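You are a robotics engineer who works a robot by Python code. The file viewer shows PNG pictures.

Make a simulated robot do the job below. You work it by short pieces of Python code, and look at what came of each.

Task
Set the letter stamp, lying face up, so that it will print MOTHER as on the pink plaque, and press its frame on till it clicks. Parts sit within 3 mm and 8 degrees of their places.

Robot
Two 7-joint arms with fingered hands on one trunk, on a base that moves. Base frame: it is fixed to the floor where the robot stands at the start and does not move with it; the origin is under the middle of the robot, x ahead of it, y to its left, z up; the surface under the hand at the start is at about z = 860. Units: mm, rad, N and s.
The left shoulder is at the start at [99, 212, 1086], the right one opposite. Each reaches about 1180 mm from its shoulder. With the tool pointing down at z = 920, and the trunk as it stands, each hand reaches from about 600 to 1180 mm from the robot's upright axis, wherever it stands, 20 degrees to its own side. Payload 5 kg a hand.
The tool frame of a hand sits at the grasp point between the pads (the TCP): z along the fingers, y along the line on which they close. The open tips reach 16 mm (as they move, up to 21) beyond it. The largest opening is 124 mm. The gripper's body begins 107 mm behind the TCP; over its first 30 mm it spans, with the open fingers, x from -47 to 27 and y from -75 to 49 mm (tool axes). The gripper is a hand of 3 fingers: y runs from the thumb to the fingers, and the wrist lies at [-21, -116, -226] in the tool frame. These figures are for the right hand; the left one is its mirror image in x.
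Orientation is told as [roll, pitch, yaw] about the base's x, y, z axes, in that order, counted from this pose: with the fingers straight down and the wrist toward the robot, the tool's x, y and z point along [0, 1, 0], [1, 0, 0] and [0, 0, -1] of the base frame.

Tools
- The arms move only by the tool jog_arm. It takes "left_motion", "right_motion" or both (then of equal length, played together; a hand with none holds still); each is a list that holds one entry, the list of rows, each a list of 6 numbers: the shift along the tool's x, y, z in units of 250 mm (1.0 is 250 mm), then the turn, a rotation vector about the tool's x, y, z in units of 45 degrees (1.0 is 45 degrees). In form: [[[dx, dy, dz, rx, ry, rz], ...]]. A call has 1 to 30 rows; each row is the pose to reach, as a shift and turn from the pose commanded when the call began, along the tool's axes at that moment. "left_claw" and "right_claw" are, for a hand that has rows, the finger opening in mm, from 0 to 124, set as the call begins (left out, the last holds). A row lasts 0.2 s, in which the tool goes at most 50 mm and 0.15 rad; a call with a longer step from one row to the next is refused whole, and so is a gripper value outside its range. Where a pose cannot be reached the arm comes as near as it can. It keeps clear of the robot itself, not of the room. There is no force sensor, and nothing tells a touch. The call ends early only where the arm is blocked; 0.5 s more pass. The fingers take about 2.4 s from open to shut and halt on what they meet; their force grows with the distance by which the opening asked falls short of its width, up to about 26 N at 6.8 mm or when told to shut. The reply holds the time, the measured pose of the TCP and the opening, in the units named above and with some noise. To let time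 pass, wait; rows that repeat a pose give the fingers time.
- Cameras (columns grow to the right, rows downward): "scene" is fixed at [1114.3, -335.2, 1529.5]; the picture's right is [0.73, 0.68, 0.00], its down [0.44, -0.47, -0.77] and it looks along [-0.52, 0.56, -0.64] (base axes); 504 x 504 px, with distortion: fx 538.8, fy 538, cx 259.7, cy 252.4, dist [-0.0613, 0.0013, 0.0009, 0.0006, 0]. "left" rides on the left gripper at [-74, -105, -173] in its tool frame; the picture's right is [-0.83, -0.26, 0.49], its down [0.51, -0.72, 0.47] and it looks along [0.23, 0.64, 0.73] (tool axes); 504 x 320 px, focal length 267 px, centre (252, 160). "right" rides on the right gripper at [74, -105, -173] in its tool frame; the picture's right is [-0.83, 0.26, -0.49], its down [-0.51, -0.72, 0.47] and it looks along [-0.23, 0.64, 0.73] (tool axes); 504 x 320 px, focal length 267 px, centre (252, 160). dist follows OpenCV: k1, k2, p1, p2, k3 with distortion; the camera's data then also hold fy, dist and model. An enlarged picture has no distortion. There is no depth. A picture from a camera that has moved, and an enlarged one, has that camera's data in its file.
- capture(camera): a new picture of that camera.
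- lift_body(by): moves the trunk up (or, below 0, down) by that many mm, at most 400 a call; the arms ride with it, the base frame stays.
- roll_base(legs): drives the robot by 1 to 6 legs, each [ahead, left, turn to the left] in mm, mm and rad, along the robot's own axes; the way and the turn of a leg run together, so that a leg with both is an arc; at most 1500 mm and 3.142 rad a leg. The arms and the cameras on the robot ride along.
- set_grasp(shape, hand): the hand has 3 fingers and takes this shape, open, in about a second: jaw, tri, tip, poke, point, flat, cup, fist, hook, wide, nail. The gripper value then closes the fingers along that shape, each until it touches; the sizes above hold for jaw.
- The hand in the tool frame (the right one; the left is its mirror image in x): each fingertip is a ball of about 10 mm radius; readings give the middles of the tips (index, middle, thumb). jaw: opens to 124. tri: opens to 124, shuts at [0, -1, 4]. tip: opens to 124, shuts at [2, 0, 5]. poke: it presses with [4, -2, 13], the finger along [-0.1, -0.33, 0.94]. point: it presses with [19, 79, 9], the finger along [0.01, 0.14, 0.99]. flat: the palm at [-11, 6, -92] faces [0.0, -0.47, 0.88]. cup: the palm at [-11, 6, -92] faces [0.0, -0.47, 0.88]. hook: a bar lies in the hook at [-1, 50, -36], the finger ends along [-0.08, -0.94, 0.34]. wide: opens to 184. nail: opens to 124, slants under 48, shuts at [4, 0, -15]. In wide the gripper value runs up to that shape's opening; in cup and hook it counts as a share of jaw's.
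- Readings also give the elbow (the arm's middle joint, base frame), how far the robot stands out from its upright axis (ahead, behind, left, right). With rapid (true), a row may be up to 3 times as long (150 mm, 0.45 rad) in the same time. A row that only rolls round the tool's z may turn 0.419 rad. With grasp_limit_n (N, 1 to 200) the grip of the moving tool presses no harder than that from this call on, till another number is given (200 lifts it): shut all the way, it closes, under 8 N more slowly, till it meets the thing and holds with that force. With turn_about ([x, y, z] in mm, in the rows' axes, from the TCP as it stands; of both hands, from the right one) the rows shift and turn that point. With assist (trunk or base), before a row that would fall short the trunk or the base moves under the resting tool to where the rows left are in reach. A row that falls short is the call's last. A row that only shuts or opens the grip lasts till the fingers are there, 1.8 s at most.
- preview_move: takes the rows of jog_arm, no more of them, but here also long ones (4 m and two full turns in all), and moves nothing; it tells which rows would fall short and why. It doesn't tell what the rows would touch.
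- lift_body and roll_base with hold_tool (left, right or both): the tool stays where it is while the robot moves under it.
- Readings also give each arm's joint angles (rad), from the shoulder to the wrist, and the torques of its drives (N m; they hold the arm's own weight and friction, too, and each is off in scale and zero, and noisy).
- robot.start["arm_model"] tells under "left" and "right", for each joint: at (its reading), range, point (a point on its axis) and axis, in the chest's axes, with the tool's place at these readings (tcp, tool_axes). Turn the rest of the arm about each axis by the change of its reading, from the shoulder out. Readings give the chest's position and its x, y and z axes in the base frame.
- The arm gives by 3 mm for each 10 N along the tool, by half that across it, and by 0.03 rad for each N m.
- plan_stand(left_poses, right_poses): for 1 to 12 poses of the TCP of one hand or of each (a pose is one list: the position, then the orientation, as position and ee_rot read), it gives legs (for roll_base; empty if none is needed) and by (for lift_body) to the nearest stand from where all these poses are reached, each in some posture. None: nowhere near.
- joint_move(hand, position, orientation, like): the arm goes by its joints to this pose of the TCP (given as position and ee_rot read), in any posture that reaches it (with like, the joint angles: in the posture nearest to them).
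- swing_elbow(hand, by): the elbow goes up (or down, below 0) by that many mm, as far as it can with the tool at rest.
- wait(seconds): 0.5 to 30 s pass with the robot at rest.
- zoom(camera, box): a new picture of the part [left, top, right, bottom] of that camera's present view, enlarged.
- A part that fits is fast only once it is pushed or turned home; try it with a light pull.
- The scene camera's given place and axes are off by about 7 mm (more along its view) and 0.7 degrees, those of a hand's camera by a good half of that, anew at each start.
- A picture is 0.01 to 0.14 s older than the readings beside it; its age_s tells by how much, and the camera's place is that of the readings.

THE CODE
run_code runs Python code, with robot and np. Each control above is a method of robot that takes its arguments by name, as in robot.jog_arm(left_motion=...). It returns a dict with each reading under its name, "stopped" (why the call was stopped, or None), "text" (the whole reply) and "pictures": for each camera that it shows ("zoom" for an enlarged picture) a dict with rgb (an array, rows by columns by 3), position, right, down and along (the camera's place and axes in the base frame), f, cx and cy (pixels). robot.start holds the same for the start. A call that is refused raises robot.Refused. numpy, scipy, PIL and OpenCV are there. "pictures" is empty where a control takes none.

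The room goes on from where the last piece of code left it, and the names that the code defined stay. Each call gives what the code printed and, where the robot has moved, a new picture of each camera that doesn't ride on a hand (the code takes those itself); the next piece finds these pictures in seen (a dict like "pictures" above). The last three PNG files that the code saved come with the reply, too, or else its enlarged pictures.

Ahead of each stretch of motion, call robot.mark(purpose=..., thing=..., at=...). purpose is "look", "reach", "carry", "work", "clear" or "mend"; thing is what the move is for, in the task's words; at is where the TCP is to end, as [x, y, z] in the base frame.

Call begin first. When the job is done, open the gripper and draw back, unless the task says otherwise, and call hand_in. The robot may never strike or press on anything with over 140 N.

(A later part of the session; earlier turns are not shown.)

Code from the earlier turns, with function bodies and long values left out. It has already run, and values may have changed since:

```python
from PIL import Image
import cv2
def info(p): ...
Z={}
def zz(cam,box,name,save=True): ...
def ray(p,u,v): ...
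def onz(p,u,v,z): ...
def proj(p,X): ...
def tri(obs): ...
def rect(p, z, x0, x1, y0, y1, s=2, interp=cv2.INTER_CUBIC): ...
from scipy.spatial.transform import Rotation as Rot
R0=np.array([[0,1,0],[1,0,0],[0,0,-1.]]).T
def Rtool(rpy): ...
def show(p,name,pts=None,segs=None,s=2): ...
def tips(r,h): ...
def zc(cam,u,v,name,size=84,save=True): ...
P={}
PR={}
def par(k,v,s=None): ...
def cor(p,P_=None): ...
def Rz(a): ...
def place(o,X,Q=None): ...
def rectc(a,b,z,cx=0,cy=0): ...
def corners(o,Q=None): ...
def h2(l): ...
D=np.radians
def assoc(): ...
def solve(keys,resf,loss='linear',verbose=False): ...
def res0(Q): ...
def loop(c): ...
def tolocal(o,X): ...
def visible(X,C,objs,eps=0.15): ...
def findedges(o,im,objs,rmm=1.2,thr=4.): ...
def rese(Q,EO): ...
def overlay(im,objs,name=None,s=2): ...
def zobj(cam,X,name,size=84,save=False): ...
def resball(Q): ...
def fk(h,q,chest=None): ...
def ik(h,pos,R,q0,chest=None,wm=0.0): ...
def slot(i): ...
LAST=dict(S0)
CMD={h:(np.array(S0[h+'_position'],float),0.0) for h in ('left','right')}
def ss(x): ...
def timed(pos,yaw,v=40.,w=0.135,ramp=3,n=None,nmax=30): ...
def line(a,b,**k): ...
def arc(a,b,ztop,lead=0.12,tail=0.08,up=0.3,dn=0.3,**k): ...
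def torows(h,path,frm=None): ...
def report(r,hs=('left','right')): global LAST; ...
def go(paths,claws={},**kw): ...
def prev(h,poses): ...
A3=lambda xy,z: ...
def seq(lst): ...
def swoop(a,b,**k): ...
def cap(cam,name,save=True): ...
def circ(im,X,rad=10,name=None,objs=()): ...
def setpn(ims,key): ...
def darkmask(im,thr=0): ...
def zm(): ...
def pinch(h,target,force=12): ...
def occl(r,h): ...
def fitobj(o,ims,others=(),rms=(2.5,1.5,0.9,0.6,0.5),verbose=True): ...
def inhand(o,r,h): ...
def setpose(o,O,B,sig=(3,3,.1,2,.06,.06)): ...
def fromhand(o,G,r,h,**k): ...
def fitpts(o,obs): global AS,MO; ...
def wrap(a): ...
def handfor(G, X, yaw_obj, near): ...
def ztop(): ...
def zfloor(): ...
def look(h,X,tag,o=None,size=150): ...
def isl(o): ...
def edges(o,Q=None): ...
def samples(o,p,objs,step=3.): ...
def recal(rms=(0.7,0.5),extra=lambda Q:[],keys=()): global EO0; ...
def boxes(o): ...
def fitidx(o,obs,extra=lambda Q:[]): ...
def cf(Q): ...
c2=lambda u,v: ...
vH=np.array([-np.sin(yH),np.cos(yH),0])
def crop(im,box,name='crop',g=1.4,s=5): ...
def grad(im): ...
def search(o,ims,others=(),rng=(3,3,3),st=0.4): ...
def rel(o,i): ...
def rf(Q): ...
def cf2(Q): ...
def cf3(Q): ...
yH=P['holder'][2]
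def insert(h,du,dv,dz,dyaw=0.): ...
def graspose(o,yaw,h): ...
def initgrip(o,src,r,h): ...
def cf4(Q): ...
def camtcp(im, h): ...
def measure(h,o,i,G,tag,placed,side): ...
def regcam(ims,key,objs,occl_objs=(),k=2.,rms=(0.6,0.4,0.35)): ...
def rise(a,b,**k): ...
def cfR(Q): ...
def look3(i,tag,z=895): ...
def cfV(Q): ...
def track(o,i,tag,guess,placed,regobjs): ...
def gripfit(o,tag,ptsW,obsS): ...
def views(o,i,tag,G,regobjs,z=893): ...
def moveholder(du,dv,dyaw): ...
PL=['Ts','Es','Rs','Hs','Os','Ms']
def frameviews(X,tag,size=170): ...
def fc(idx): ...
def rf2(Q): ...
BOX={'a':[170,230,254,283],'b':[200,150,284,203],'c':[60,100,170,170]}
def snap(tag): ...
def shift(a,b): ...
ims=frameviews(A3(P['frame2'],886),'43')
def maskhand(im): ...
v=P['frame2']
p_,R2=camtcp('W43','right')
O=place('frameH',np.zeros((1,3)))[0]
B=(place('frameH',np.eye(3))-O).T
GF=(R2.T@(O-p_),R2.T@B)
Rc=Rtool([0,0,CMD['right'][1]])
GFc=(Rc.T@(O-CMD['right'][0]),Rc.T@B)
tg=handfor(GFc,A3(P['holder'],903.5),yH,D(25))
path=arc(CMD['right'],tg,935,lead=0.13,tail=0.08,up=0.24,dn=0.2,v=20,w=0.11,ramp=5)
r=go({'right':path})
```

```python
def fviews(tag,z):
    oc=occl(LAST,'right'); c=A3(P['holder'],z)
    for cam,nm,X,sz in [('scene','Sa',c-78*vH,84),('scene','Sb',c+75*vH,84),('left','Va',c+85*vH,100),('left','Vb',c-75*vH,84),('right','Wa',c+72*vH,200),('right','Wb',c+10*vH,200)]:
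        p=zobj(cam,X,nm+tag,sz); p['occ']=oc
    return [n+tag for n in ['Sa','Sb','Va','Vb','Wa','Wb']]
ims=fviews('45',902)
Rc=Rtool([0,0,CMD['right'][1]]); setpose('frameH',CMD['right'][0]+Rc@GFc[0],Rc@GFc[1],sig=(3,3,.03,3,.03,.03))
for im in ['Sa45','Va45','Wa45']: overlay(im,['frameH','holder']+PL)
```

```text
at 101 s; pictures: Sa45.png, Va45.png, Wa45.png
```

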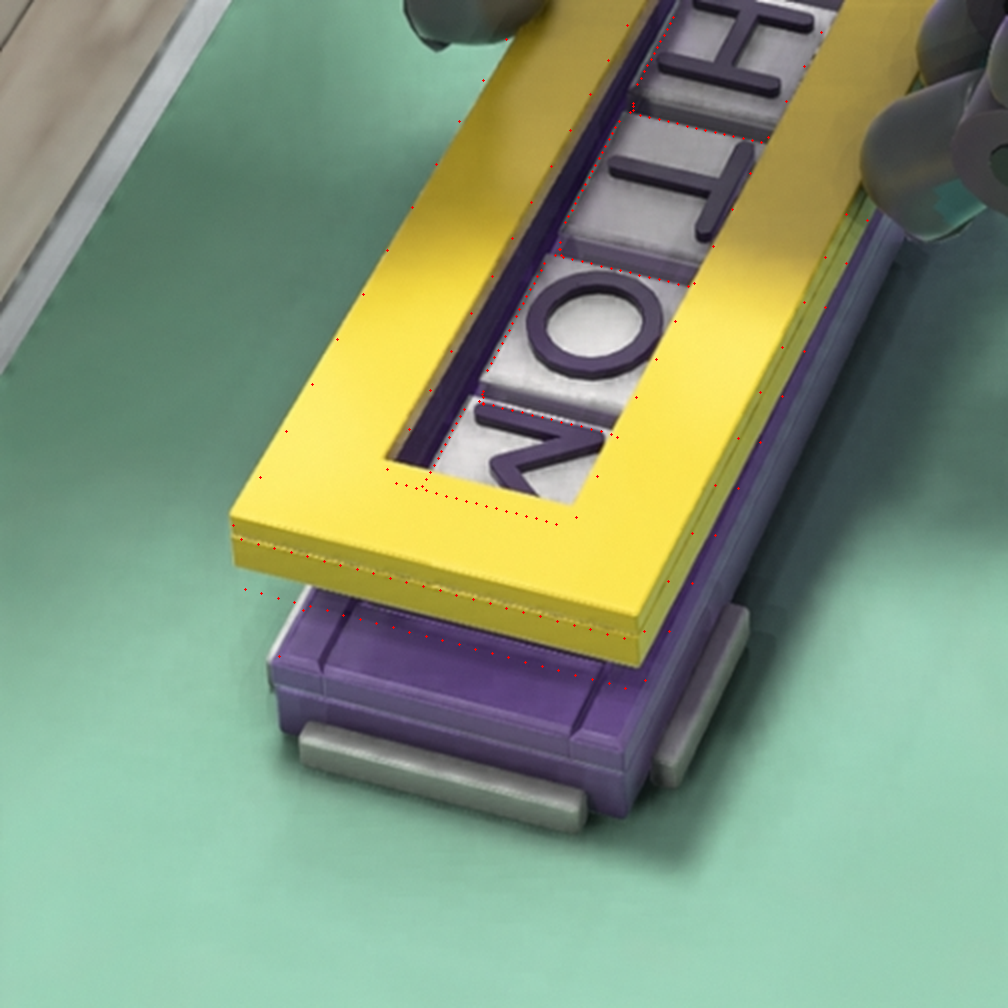

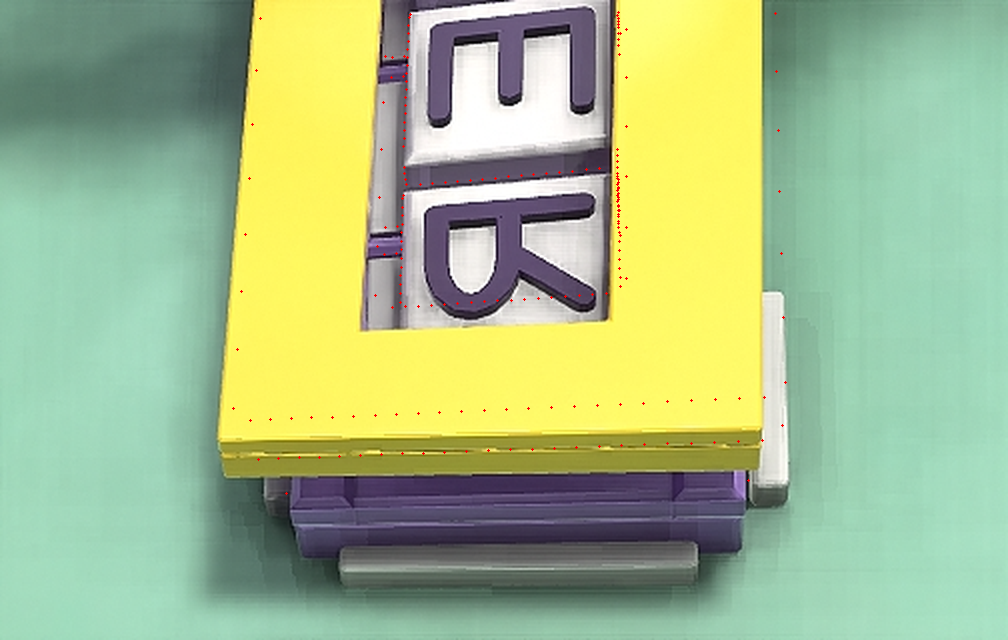

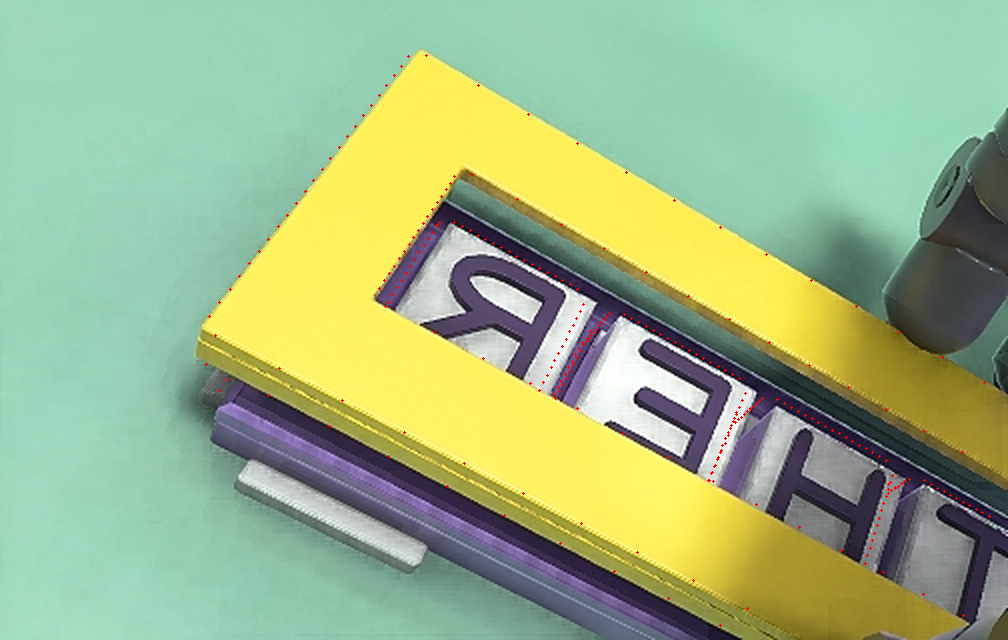

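```python
for im in ['Sb45','Vb45','Wb45']: show(Z[im],im)
```

```text
at 101 s; pictures: Sb45.png, Vb45.png, Wb45.png
```

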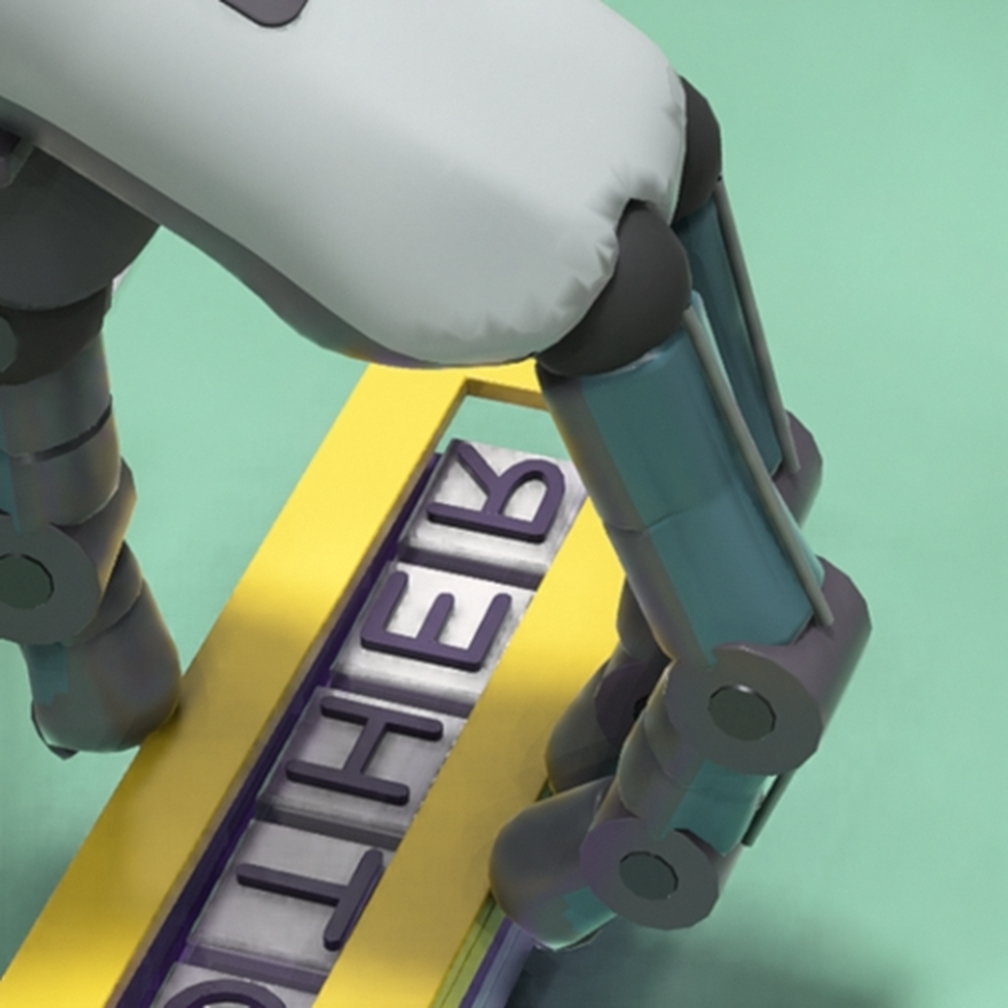

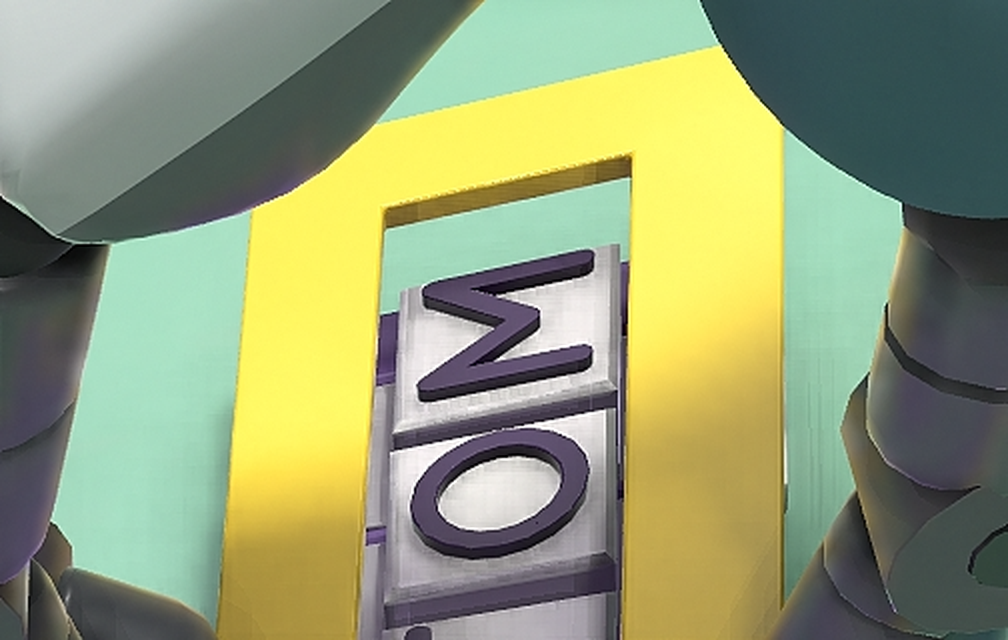

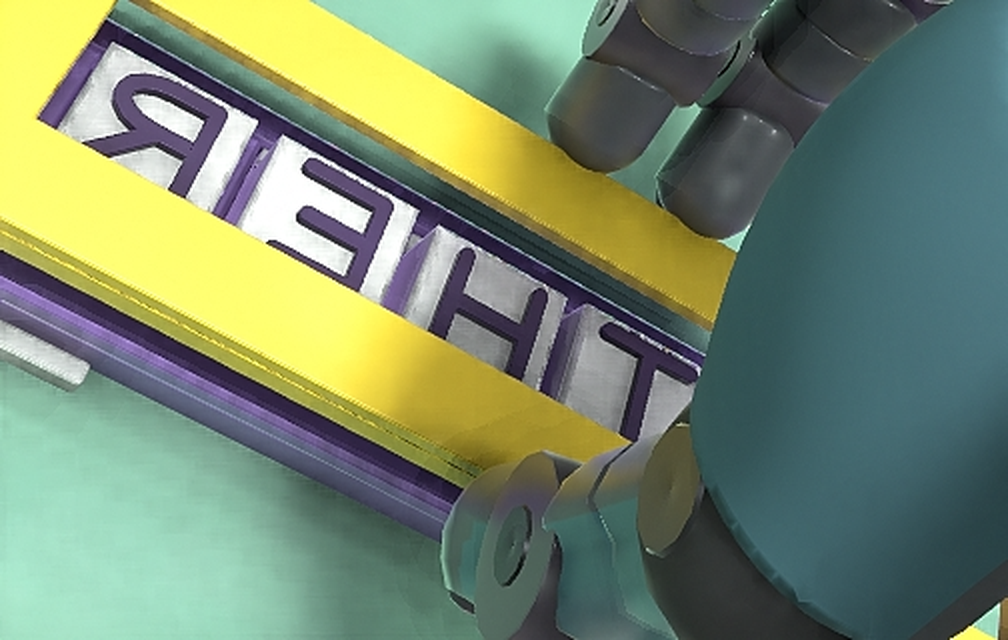

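```python
def pnset(ims,key,init=None):
    par(key,np.zeros(6),[1.2,1.2,1.2,.002,.002,.002])
    for im in ims: Z[im]['pn']=key
pnset(['Va45','Vb45'],'pV45'); pnset(['Wa45','Wb45'],'pW45'); pnset(['V44a','V44b'],'pV44')
par('ho',[50.5,204.5,10,14.2],[1,1,1,1])
def hcor(Q,idx):
    W,L,z1,z2=Q['ho']; return np.vstack([rectc(W,L,z1),rectc(W,L,z2)])[idx]
FO=[('Sa45',[2,3,10,11,6,7],[(230,513),(639,618),(234,565),(641,668),(384,459),(573,504)]),('Sb45',[5],[(466,377)]),
('Va45',[0,1,8,9,4,5],[(218,439),(761,428),(224,478),(758,468),(360,330),(610,320)]),('Vb45',[7,6],[(384,208),(634,152)]),
('Wa45',[0,1,9,4,5],[(419,49),(202,326),(196,356),(462,168),(374,300)])]
HO=[('Sa45',[2,3,6,7],[(272,685),(628,775),(270,664),(628,755)]),('Va45',[0,1,4,5],[(292,524),(745,516),(291,509),(746,503)]),('Wa45',[1,5],[(213,425),(217,411)])]
def rfo(Q,FO,HO,o='frameH'):
    return [(proj(cor(Z[im],Q),place(o,corners('frame',Q)[i],Q))-np.array(h2(p)))/0.8 for im,i,p in FO]+[(proj(cor(Z[im],Q),place('holder',hcor(Q,i),Q))-np.array(h2(p)))/1.0 for im,i,p in HO]
PR['frameH']=(P['frameH'].copy(),np.array([5,5,.05,5,.05,.05])); PR['fd']=(P['fd'].copy(),np.array([.4,.2,.4,.2,.3]))
PR['holder']=(P['holder'].copy(),np.array([.7,.7,.005]))
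for o in PL: PR[o]=(P[o].copy(),np.array([.7,.7,.02,.2,.003,.003]))
solve(['frameH','pV45','pW45','ho'],lambda Q:rfo(Q,FO,HO),'soft_l1')
regcam(['V44a','V44b'],'pV44',['holder']+PL)
I=Z['S44b']['rgb']; m=np.zeros(I.shape[:2],np.uint8); cv2.fillPoly(m,[np.array([[0,0],[504,0],[504,504],[300,504],[305,240],[290,200],[315,100],[230,90],[0,200]])],1); Z['S44b']['mask']=m>0
LST=[(im,o,['holder']+PL) for im in ['S44a','S44b','V44a','V44b'] for o in PL]+[(im,o,['holder','frameH']+PL) for im in ['Sa45','Va45','Vb45','Wa45','Wb45'] for o in PL]
for rm in (0.8,0.5,0.4):
    E=[e for im,o,ob in LST for e in [findedges(o,im,ob,rm)] if e]
    for e in E: e['sig']*=2
    SD=solve(['frameH','pV45','pW45','pV44','ho','holder','fd']+PL,lambda Q:rfo(Q,FO,HO)+rese(Q,E),'soft_l1')
for k in ['frameH','pV45','pW45','ho','holder','fd']: print(k,P[k].round(3),SD[k].round(3))
print([x.round(1).ravel() for x in rfo(P,FO,HO)])
def frel(o='frameH'):
    X=tolocal('holder',place(o,np.array([[0,0,0],[0,100,0],[0,-100,0.]]))); print('frame centre / left end / right end in holder axes',X.round(2).tolist(),'yaw %.2f'%np.degrees(P[o][2]-P['holder'][2]),'tilt',np.degrees(P[o][4:]).round(2)); return X
frel()
for o,i in zip(PL,[2,4,5,3,1,0]): rel(o,i)
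for im in ['Sa45','Va45','Wa45']: overlay(im,['frameH','holder']+PL)
```

```text
cam search [-0.25 -1.    0.  ]
pV44 [-0.9676  0.3068 -1.8781  0.0009 -0.0006 -0.0013] [('V44a', 'holder', 74, 0.94), ('V44a', 'Ts', 5, 0.85), ('V44a', 'Es', 57, 0.44), ('V44a', 'Rs', 70, 0.5), ('V44a', 'Hs', 30, 1.54), ('V44b', 'holder', 72, 0.74), ('V44b', 'Ts', 55, 0.67), ('V44b', 'Hs', 15, 0.77), ('V44b', 'Os', 56, 0.48), ('V44b', 'Ms', 56, 0.5)]
frameH [639.839 131.585   0.425  31.789  -0.018  -0.007] [0.121 0.122 0.001 0.224 0.001 0.004]
pV45 [-0.466 -0.088 -1.428 -0.001 -0.    -0.002] [0.668 0.688 0.859 0.001 0.002 0.002]
pW45 [-1.459 -0.96   0.539  0.     0.     0.   ] [0.471 0.437 0.489 0.002 0.002 0.002]
ho [ 50.374 204.175   9.88   13.847] [0.209 0.495 0.426 0.424]
holder [639.227 129.806   0.437] [0.168 0.166 0.001]
fd [210.571  56.84  178.85   26.532   9.487] [0.296 0.127 0.262 0.129 0.18 ]
[array([-0.3,  0.3, -0.3, -0.6,  0.1, -0.1, -0.5,  0.3,  0.2, -0.1, -0.1,  1.1]), array([-0.5,  0.2]), array([-0.5,  0.7,  0.6, -0. ,  0.6, -0.8,  0.3,  0.3, -0.6, -0. , -0.8, -0.3]), array([-0.1, -0.5, -0.7,  0.1]), array([-0.1,  0.3, -0.2,  0.6, -0.4, -0.3,  0.6, -0.4, -1. , -0.9]), array([ 0.3,  0. , -0.2, -0. ,  0.4,  0.4, -0.6, -0.1]), array([-0.1,  0.5,  0.9,  0.2, -0.9,  0.7,  0.9, -1.3]), array([ 0.8, -2.2,  0.4, -0. ])]
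frame centre / left end / right end in holder axes [[1.31, 1.35, 31.79], [2.6, 101.33, 29.99], [0.02, -98.62, 33.58]] yaw -0.74 tilt [-1.03 -0.37]
Ts vs pocket u,v,z [0.29 0.38 0.12] yaw 0.0 tilt [ 0.  -0.1]
Es vs pocket u,v,z [ 0.19 -0.01  0.15] yaw 0.2 tilt [0. 0.]
Rs vs pocket u,v,z [-0.03  0.19  0.14] yaw 0.9 tilt [-0.  0.]
Hs vs pocket u,v,z [-0.45  0.03  0.15] yaw -0.6 tilt [ 0. -0.]
Os vs pocket u,v,z [ 0.23 -0.2   0.1 ] yaw -0.1 tilt [-0.  0.]
Ms vs pocket u,v,z [-0.09  0.54  0.09] yaw -0.6 tilt [-0.  0.]
at 101 s; pictures: Sa45.png, Va45.png, Wa45.png
```

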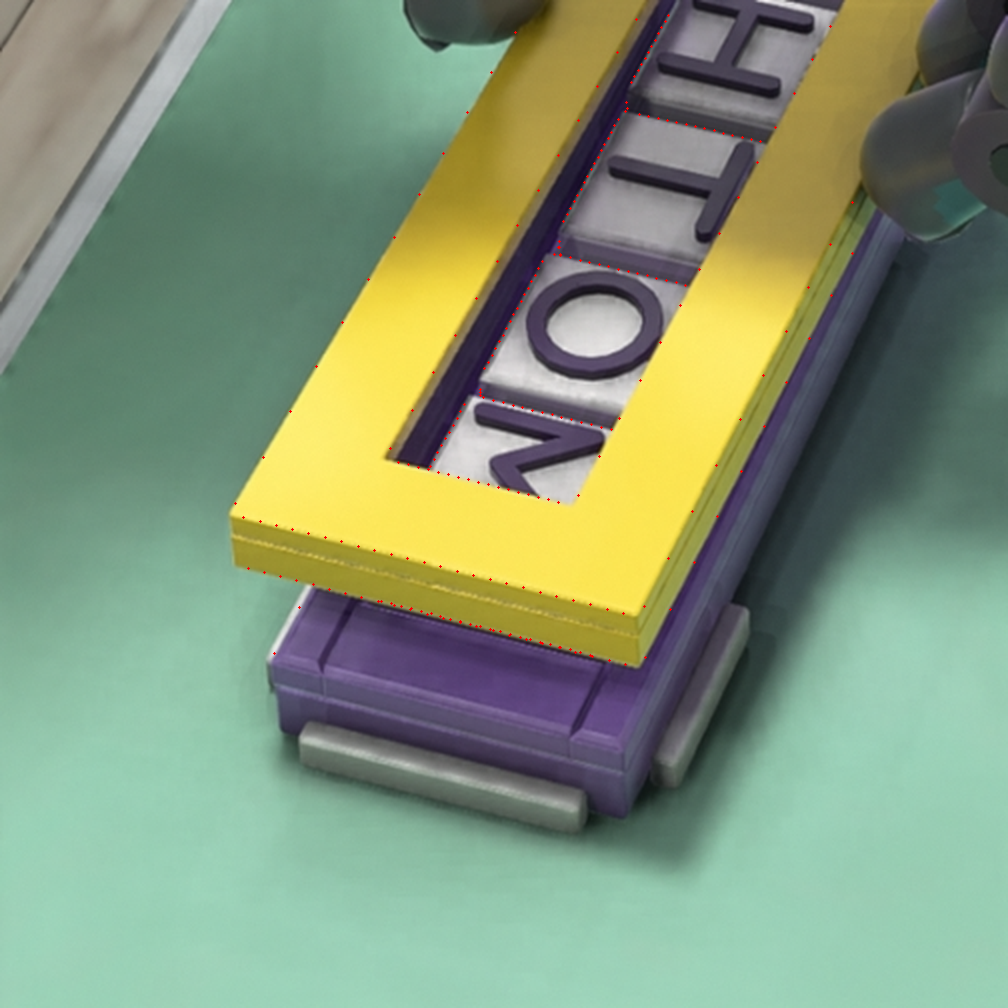

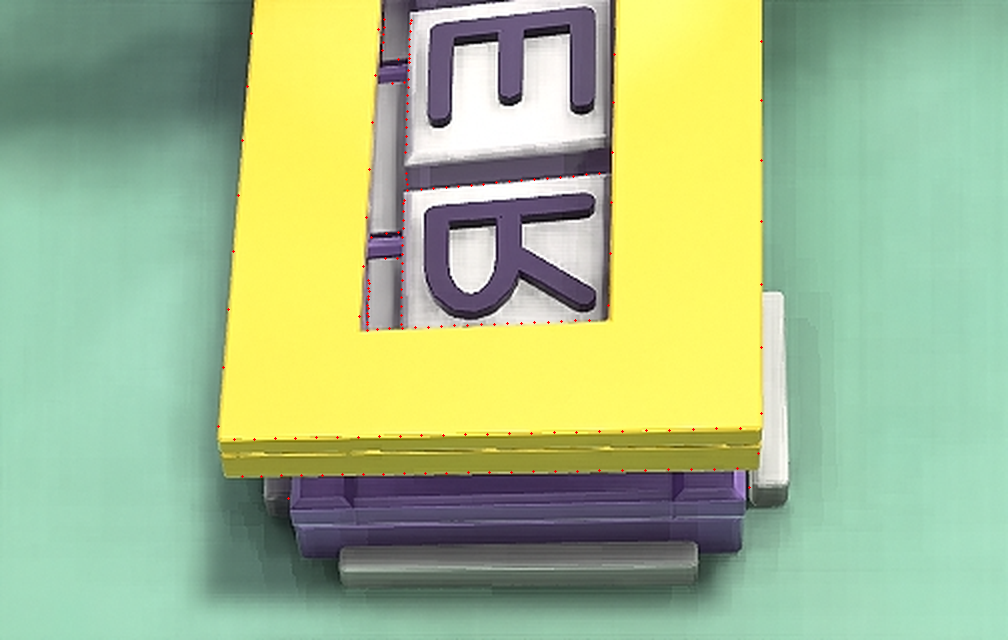

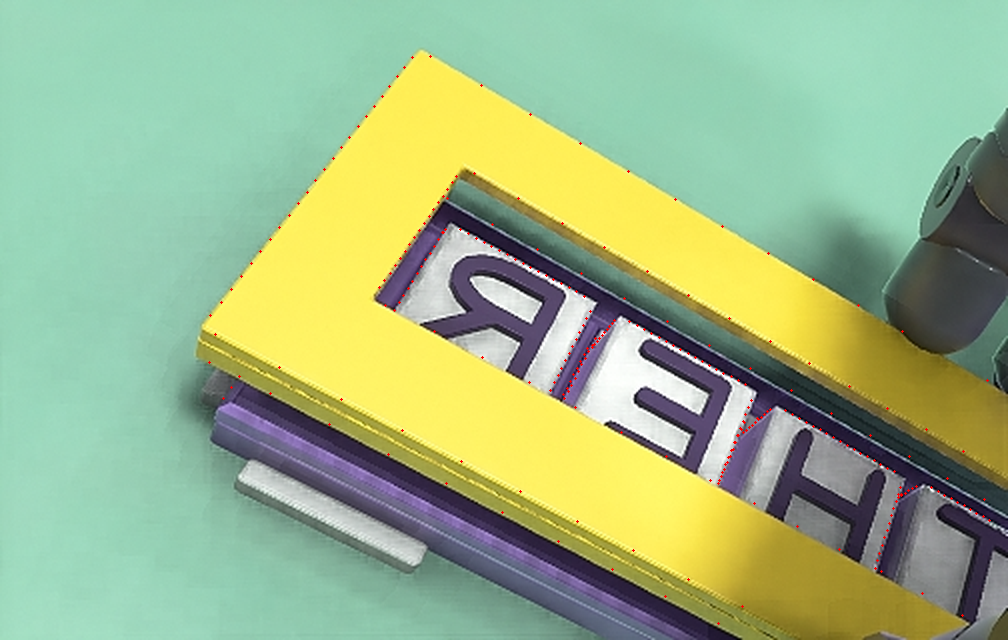

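```python
yH=float(P['holder'][2]); uH=np.array([np.cos(yH),np.sin(yH),0]); vH=np.array([-np.sin(yH),np.cos(yH),0])
C6=(CMD['right'][0].copy(),Rtool([0,0,CMD['right'][1]]))
def go6(path,claw=None,**kw):
    global C6
    p0,Rq=C6
    rows=[[float(x) for x in (*(Rq.T@(p-p0)/250),*(Rot.from_matrix(Rq.T@R).as_rotvec()/(np.pi/4)))] for p,R in path]
    if claw is not None: kw['right_claw']=float(claw)
    r=robot.jog_arm(right_motion=[rows],**kw)
    C6=(path[-1][0].copy(),path[-1][1].copy()); CMD['right']=(C6[0].copy(),Rot.from_matrix(C6[1]@R0.T).as_euler('xyz')[2])
    report(r,['right']); return r
def framemove(zt,fr,gain=1.0):
    O=place('frameH',np.zeros((1,3)))[0]; B=(place('frameH',np.eye(3))-O).T
    rv=Rot.from_matrix(Rz(yH)@B.T).as_rotvec()*gain; T=A3(P['holder'],zm()+zt); d=T-O; d[:2]*=gain; path=[]
    for a,b in fr:
        dR=Rot.from_rotvec(rv*a).as_matrix(); c=O+np.array([d[0]*a,d[1]*a,d[2]*b])
        path.append((c+dR@(C6[0]-O),dR@C6[1]))
    return path
r=go6(framemove(27.0,[(0.5,0.2),(0.9,0.6),(1,1)]))
```

```text
right pos [640.6, 128.3, 915.8] err [ 0.1 -1.3  1.2] rot [0.018, 0.006, 0.445] cmd yaw 0.448 grip 51.0 tips [[8.3, 36.3, 5.4], [-15.8, 36.7, 4.8], [0.5, -36.8, 3.3]]
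   q [2.519, 0.428, -1.773, 2.086, 1.159, -1.155, 1.363] tau [48.07, 0.17, 13.17, -6.09, -1.09, 0.3, 0.01]
t 101.4 stopped None chest [82.4, 0.3, 1099.9]
at 101 s; pictures: scene
```

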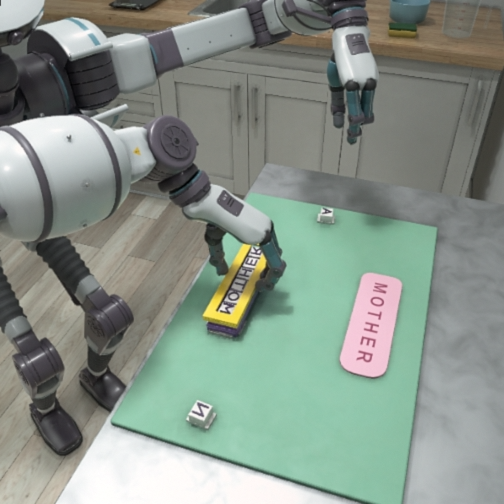

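```python
def fmeasure(tag,zt):
    ims=fviews(tag,zm()+zt); ob=['holder','frameH']+PL
    par('frameH',[P['holder'][0],P['holder'][1],yH,zt,0,0],[3,3,.03,3,.03,.03])
    regcam(['Va'+tag,'Vb'+tag],'pV'+tag,PL,['frameH','holder']); regcam(['Wa'+tag,'Wb'+tag],'pW'+tag,PL,['frameH','holder'])
    for im in ims:
        I=Z[im]['rgb'].astype(float); y=((I[...,0]>I[...,2]*1.5)&(I[...,1]>I[...,2]*1.4)).astype(np.uint8)
        q=dict(Z[im]); q['rgb']=np.repeat((np.clip((I[...,0]+I[...,1]-2*I[...,2])/(I.sum(2)+10)/0.55,0,1)*200)[...,None],3,2).astype(np.uint8)
        for k in ('g','gx','gy'): q.pop(k,None)
        dark=(I.sum(2)<330)&(np.abs(I[...,0]-I[...,2])<25); q['mask']=cv2.dilate(cv2.erode(dark.astype(np.uint8),np.ones((13,13),np.uint8)),np.ones((21,21),np.uint8))>0
        Z['Y'+im]=q
    Y=['Y'+im for im in ims if not im.startswith('Sb')]
    search('frameH',Y,rng=(2.4,2.4,3),st=0.3); fitobj('frameH',Y,others=PL,rms=(1.6,1.0,0.7,0.5)); X=frel()
    for im in ['Sa'+tag,'Va'+tag,'Wa'+tag]: overlay(im,ob)
    return X
X=fmeasure('46',27.0)
```

```text
cam search [ 0.25 -1.    0.  ]
pV46 [-0.5699 -0.0099 -0.738   0.0014  0.0003  0.0002] [('Va46', 'Es', 16, 0.46), ('Va46', 'Rs', 28, 0.22), ('Vb46', 'Ts', 12, 0.21), ('Vb46', 'Os', 27, 0.43), ('Vb46', 'Ms', 28, 0.42)]
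cam search [-1.75 -0.5   0.5 ]
pW46 [-1.8115 -0.698   0.9322  0.0005 -0.0002 -0.0004] [('Wa46', 'Ts', 7, 0.28), ('Wa46', 'Es', 31, 0.54), ('Wa46', 'Rs', 24, 0.23), ('Wa46', 'Hs', 26, 0.58), ('Wb46', 'Ts', 14, 0.29), ('Wb46', 'Es', 32, 0.54), ('Wb46', 'Rs', 24, 0.24), ('Wb46', 'Hs', 26, 0.58)]
search frameH [ 0.3 -0.6  0.6]
frameH xy [639.84 129.03] yaw 25.0 dz,tilt [27.5 -0.3 -0.6] sd [0.05  0.049 0.001 0.065 0.001 0.003] [('YSa46', 73, 0.44), ('YVa46', 51, 0.63), ('YVb46', 57, 0.23), ('YWa46', 75, 0.49), ('YWb46', 51, 0.26)]
frame centre / left end / right end in holder axes [[0.23, -0.96, 27.54], [0.29, 99.04, 26.99], [0.17, -100.96, 28.09]] yaw -0.03 tilt [-0.31 -0.6 ]
at 101 s; pictures: Sa46.png, Va46.png, Wa46.png
```

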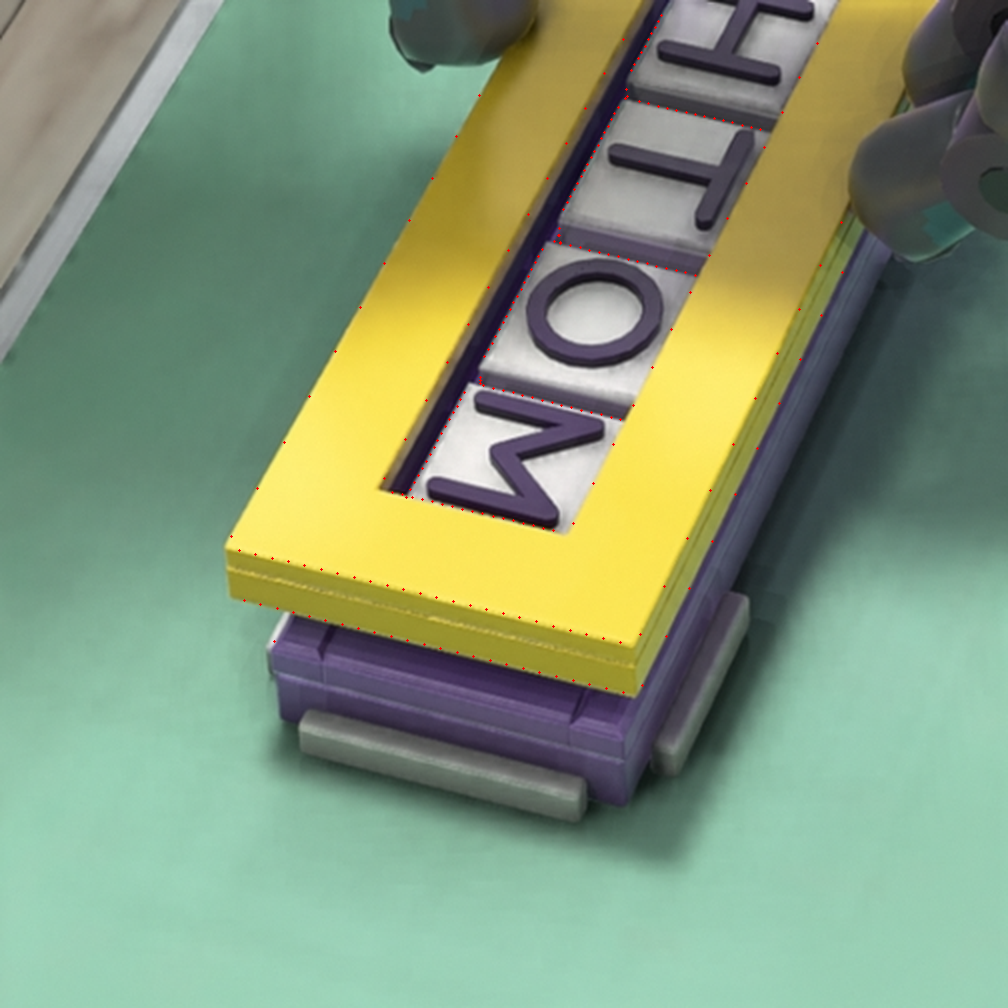

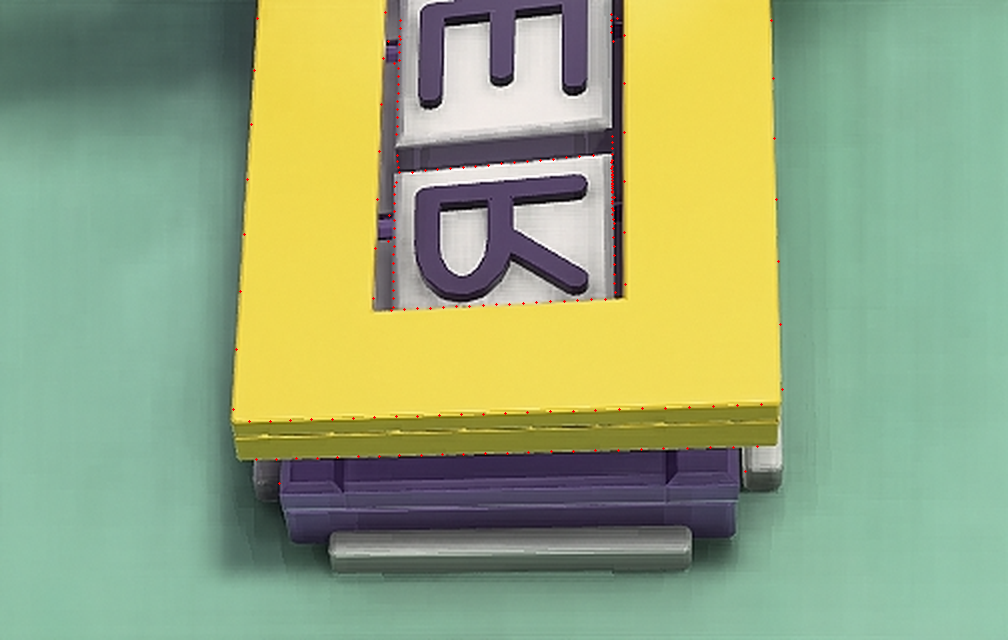

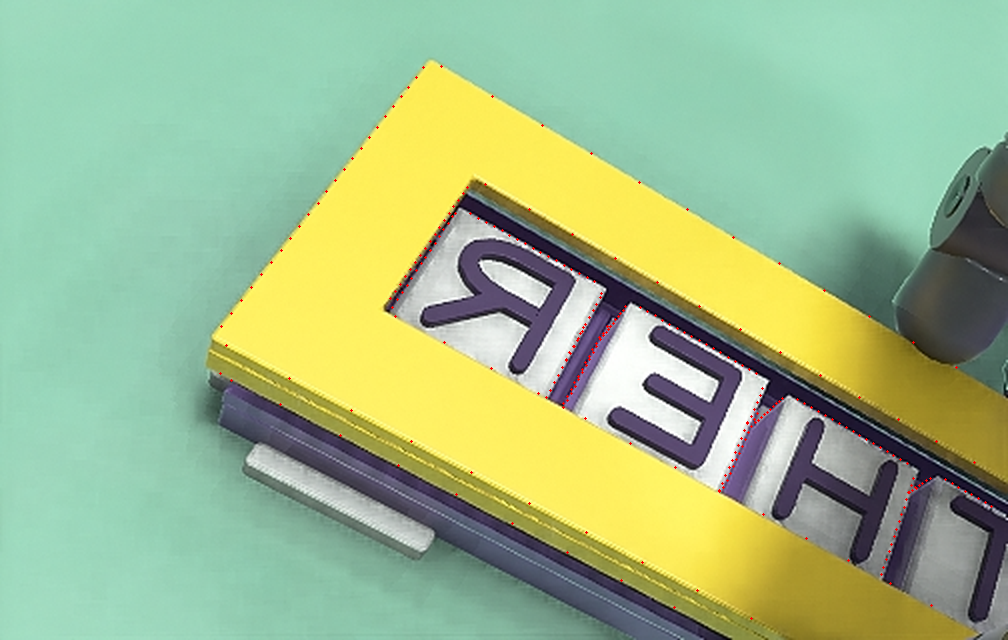

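```python
r=go6(framemove(17.2,[(0.7,0.12),(1,0.35),(1,0.7),(1,1)],gain=0.85))
```

```text
right pos [639.1, 130.9, 904.4] err [-1.   0.6  0.1] rot [0.023, 0.017, 0.447] cmd yaw 0.449 grip 51.0 tips [[8.3, 36.3, 5.4], [-15.8, 36.7, 4.8], [0.5, -36.8, 3.3]]
   q [2.498, 0.424, -1.778, 2.082, 1.148, -1.152, 1.367] tau [48.97, 2.2, 11.46, -5.55, -1.21, 0.37, 0.05]
t 102.5 stopped None chest [82.4, 0.3, 1099.9]
at 103 s; pictures: scene
```

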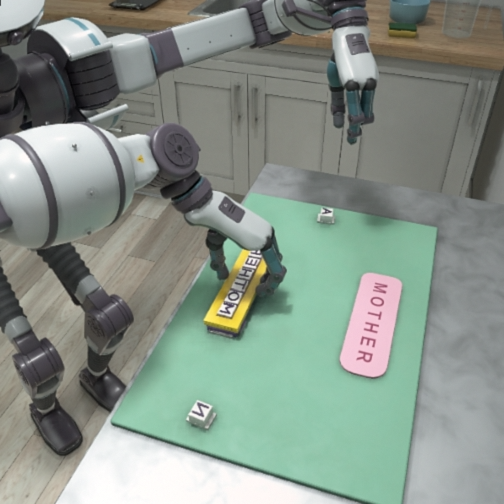

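```python
X=fmeasure('47',17.2)
```

```text
cam search [ 0.25 -0.75  0.  ]
pV47 [-0.0976 -0.0036 -0.2297  0.0018  0.0001 -0.0003] [('Va47', 'Es', 11, 0.22), ('Va47', 'Rs', 34, 0.33), ('Vb47', 'Ts', 17, 0.41), ('Vb47', 'Os', 28, 0.26), ('Vb47', 'Ms', 28, 0.3)]
cam search [-1.75 -1.75  1.5 ]
pW47 [-1.1137 -2.4797  0.336   0.0003  0.0001  0.0007] [('Wa47', 'Ts', 7, 0.61), ('Wa47', 'Es', 38, 0.54), ('Wa47', 'Rs', 27, 0.19), ('Wa47', 'Hs', 31, 0.57), ('Wb47', 'Ts', 10, 0.97), ('Wb47', 'Es', 37, 0.54), ('Wb47', 'Rs', 24, 0.12), ('Wb47', 'Hs', 30, 0.56)]
search frameH [-0.3  0.9 -1.5]
frameH xy [638.53 130.76] yaw 25.0 dz,tilt [15.8  0.2  0.4] sd [0.044 0.041 0.    0.059 0.001 0.003] [('YSa47', 69, 0.64), ('YVa47', 56, 0.22), ('YVb47', 43, 0.22), ('YWa47', 67, 0.24), ('YWb47', 40, 0.25)]
frame centre / left end / right end in holder axes [[-0.22, 1.16, 15.79], [-0.09, 101.15, 16.18], [-0.36, -98.84, 15.41]] yaw -0.08 tilt [0.22 0.44]
at 103 s; pictures: Sa47.png, Va47.png, Wa47.png
```

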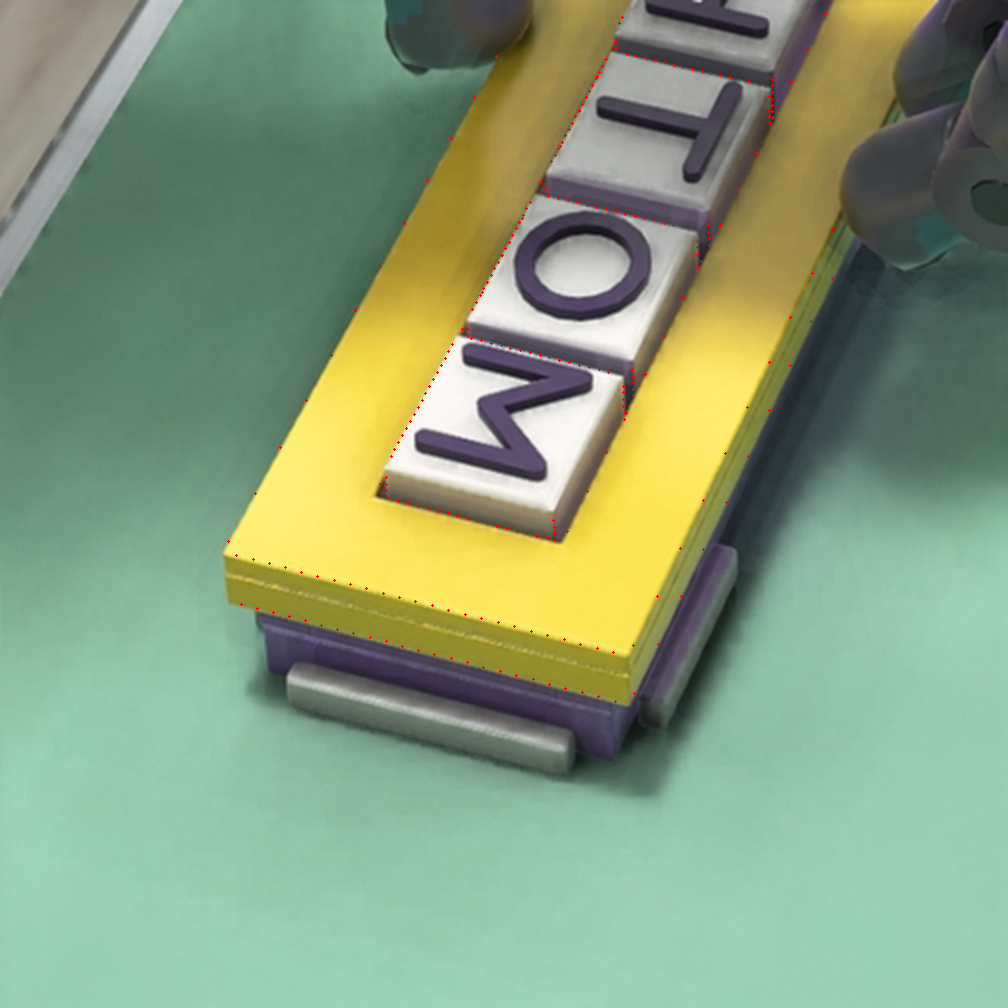

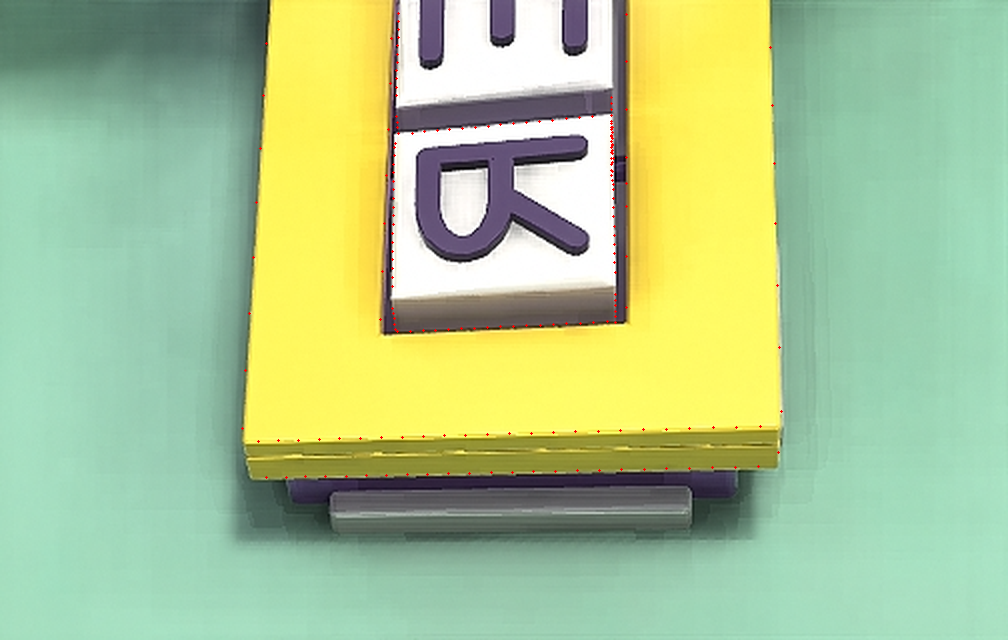

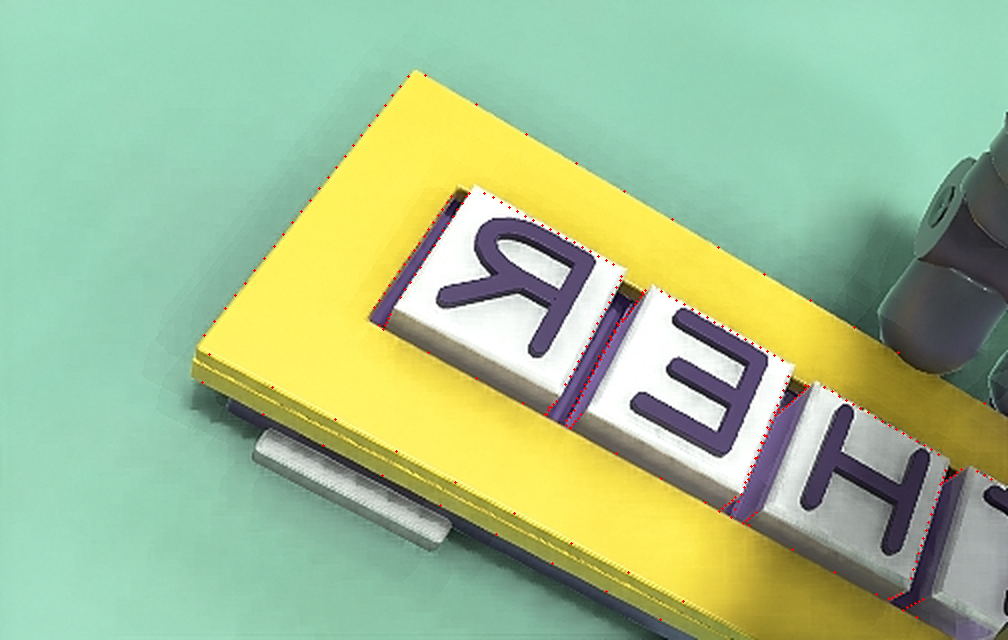

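```python
r=go6(framemove(10.5,[(1,0.1),(1,0.4),(1,0.7),(1,1)],gain=0.5))
```

```text
right pos [640.1, 129.0, 900.1] err [-0.3 -0.8  1.1] rot [0.023, 0.015, 0.447] cmd yaw 0.450 grip 51.0 tips [[8.3, 36.3, 5.4], [-15.8, 36.7, 4.8], [0.5, -36.8, 3.3]]
   q [2.491, 0.428, -1.782, 2.086, 1.136, -1.15, 1.37] tau [48.05, 0.54, 13.46, -6.35, -0.91, 0.09, -0.13]
t 103.7 stopped None chest [82.2, 0.4, 1099.9]
at 104 s; pictures: scene
```

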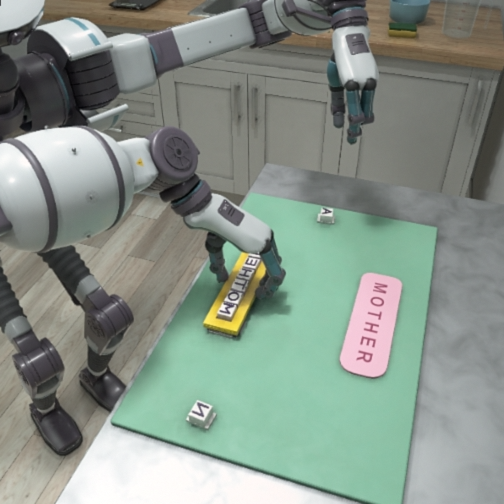

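```python
X=fmeasure('48',11.5)
```

```text
cam search [-0.25 -0.5  -0.5 ]
pV48 [-0.2305  0.0077 -0.3506  0.0014  0.0001 -0.0002] [('Va48', 'Es', 11, 0.23), ('Va48', 'Rs', 38, 0.22), ('Vb48', 'Ts', 20, 0.2), ('Vb48', 'Os', 30, 0.21), ('Vb48', 'Ms', 28, 0.44)]
cam search [-1.  -1.5  1.5]
pW48 [-0.785  -1.7577  1.33    0.0004  0.0002  0.0002] [('Wa48', 'Ts', 8, 0.14), ('Wa48', 'Es', 42, 0.52), ('Wa48', 'Rs', 31, 0.25), ('Wa48', 'Hs', 36, 0.53), ('Wb48', 'Ts', 12, 0.69), ('Wb48', 'Es', 41, 0.52), ('Wb48', 'Rs', 26, 0.25), ('Wb48', 'Hs', 36, 0.52)]
search frameH [-0.  -0.6 -0.6]
frameH xy [638.74 129.39] yaw 25.0 dz,tilt [11.1  0.3  0.4] sd [0.048 0.042 0.    0.063 0.001 0.003] [('YSa48', 70, 0.46), ('YVa48', 66, 0.23), ('YVb48', 38, 0.23), ('YWa48', 62, 0.25), ('YWb48', 40, 0.47)]
frame centre / left end / right end in holder axes [[-0.61, -0.17, 11.06], [-0.42, 99.83, 11.58], [-0.81, -100.17, 10.53]] yaw -0.11 tilt [0.3  0.41]
at 104 s; pictures: Sa48.png, Va48.png, Wa48.png
```

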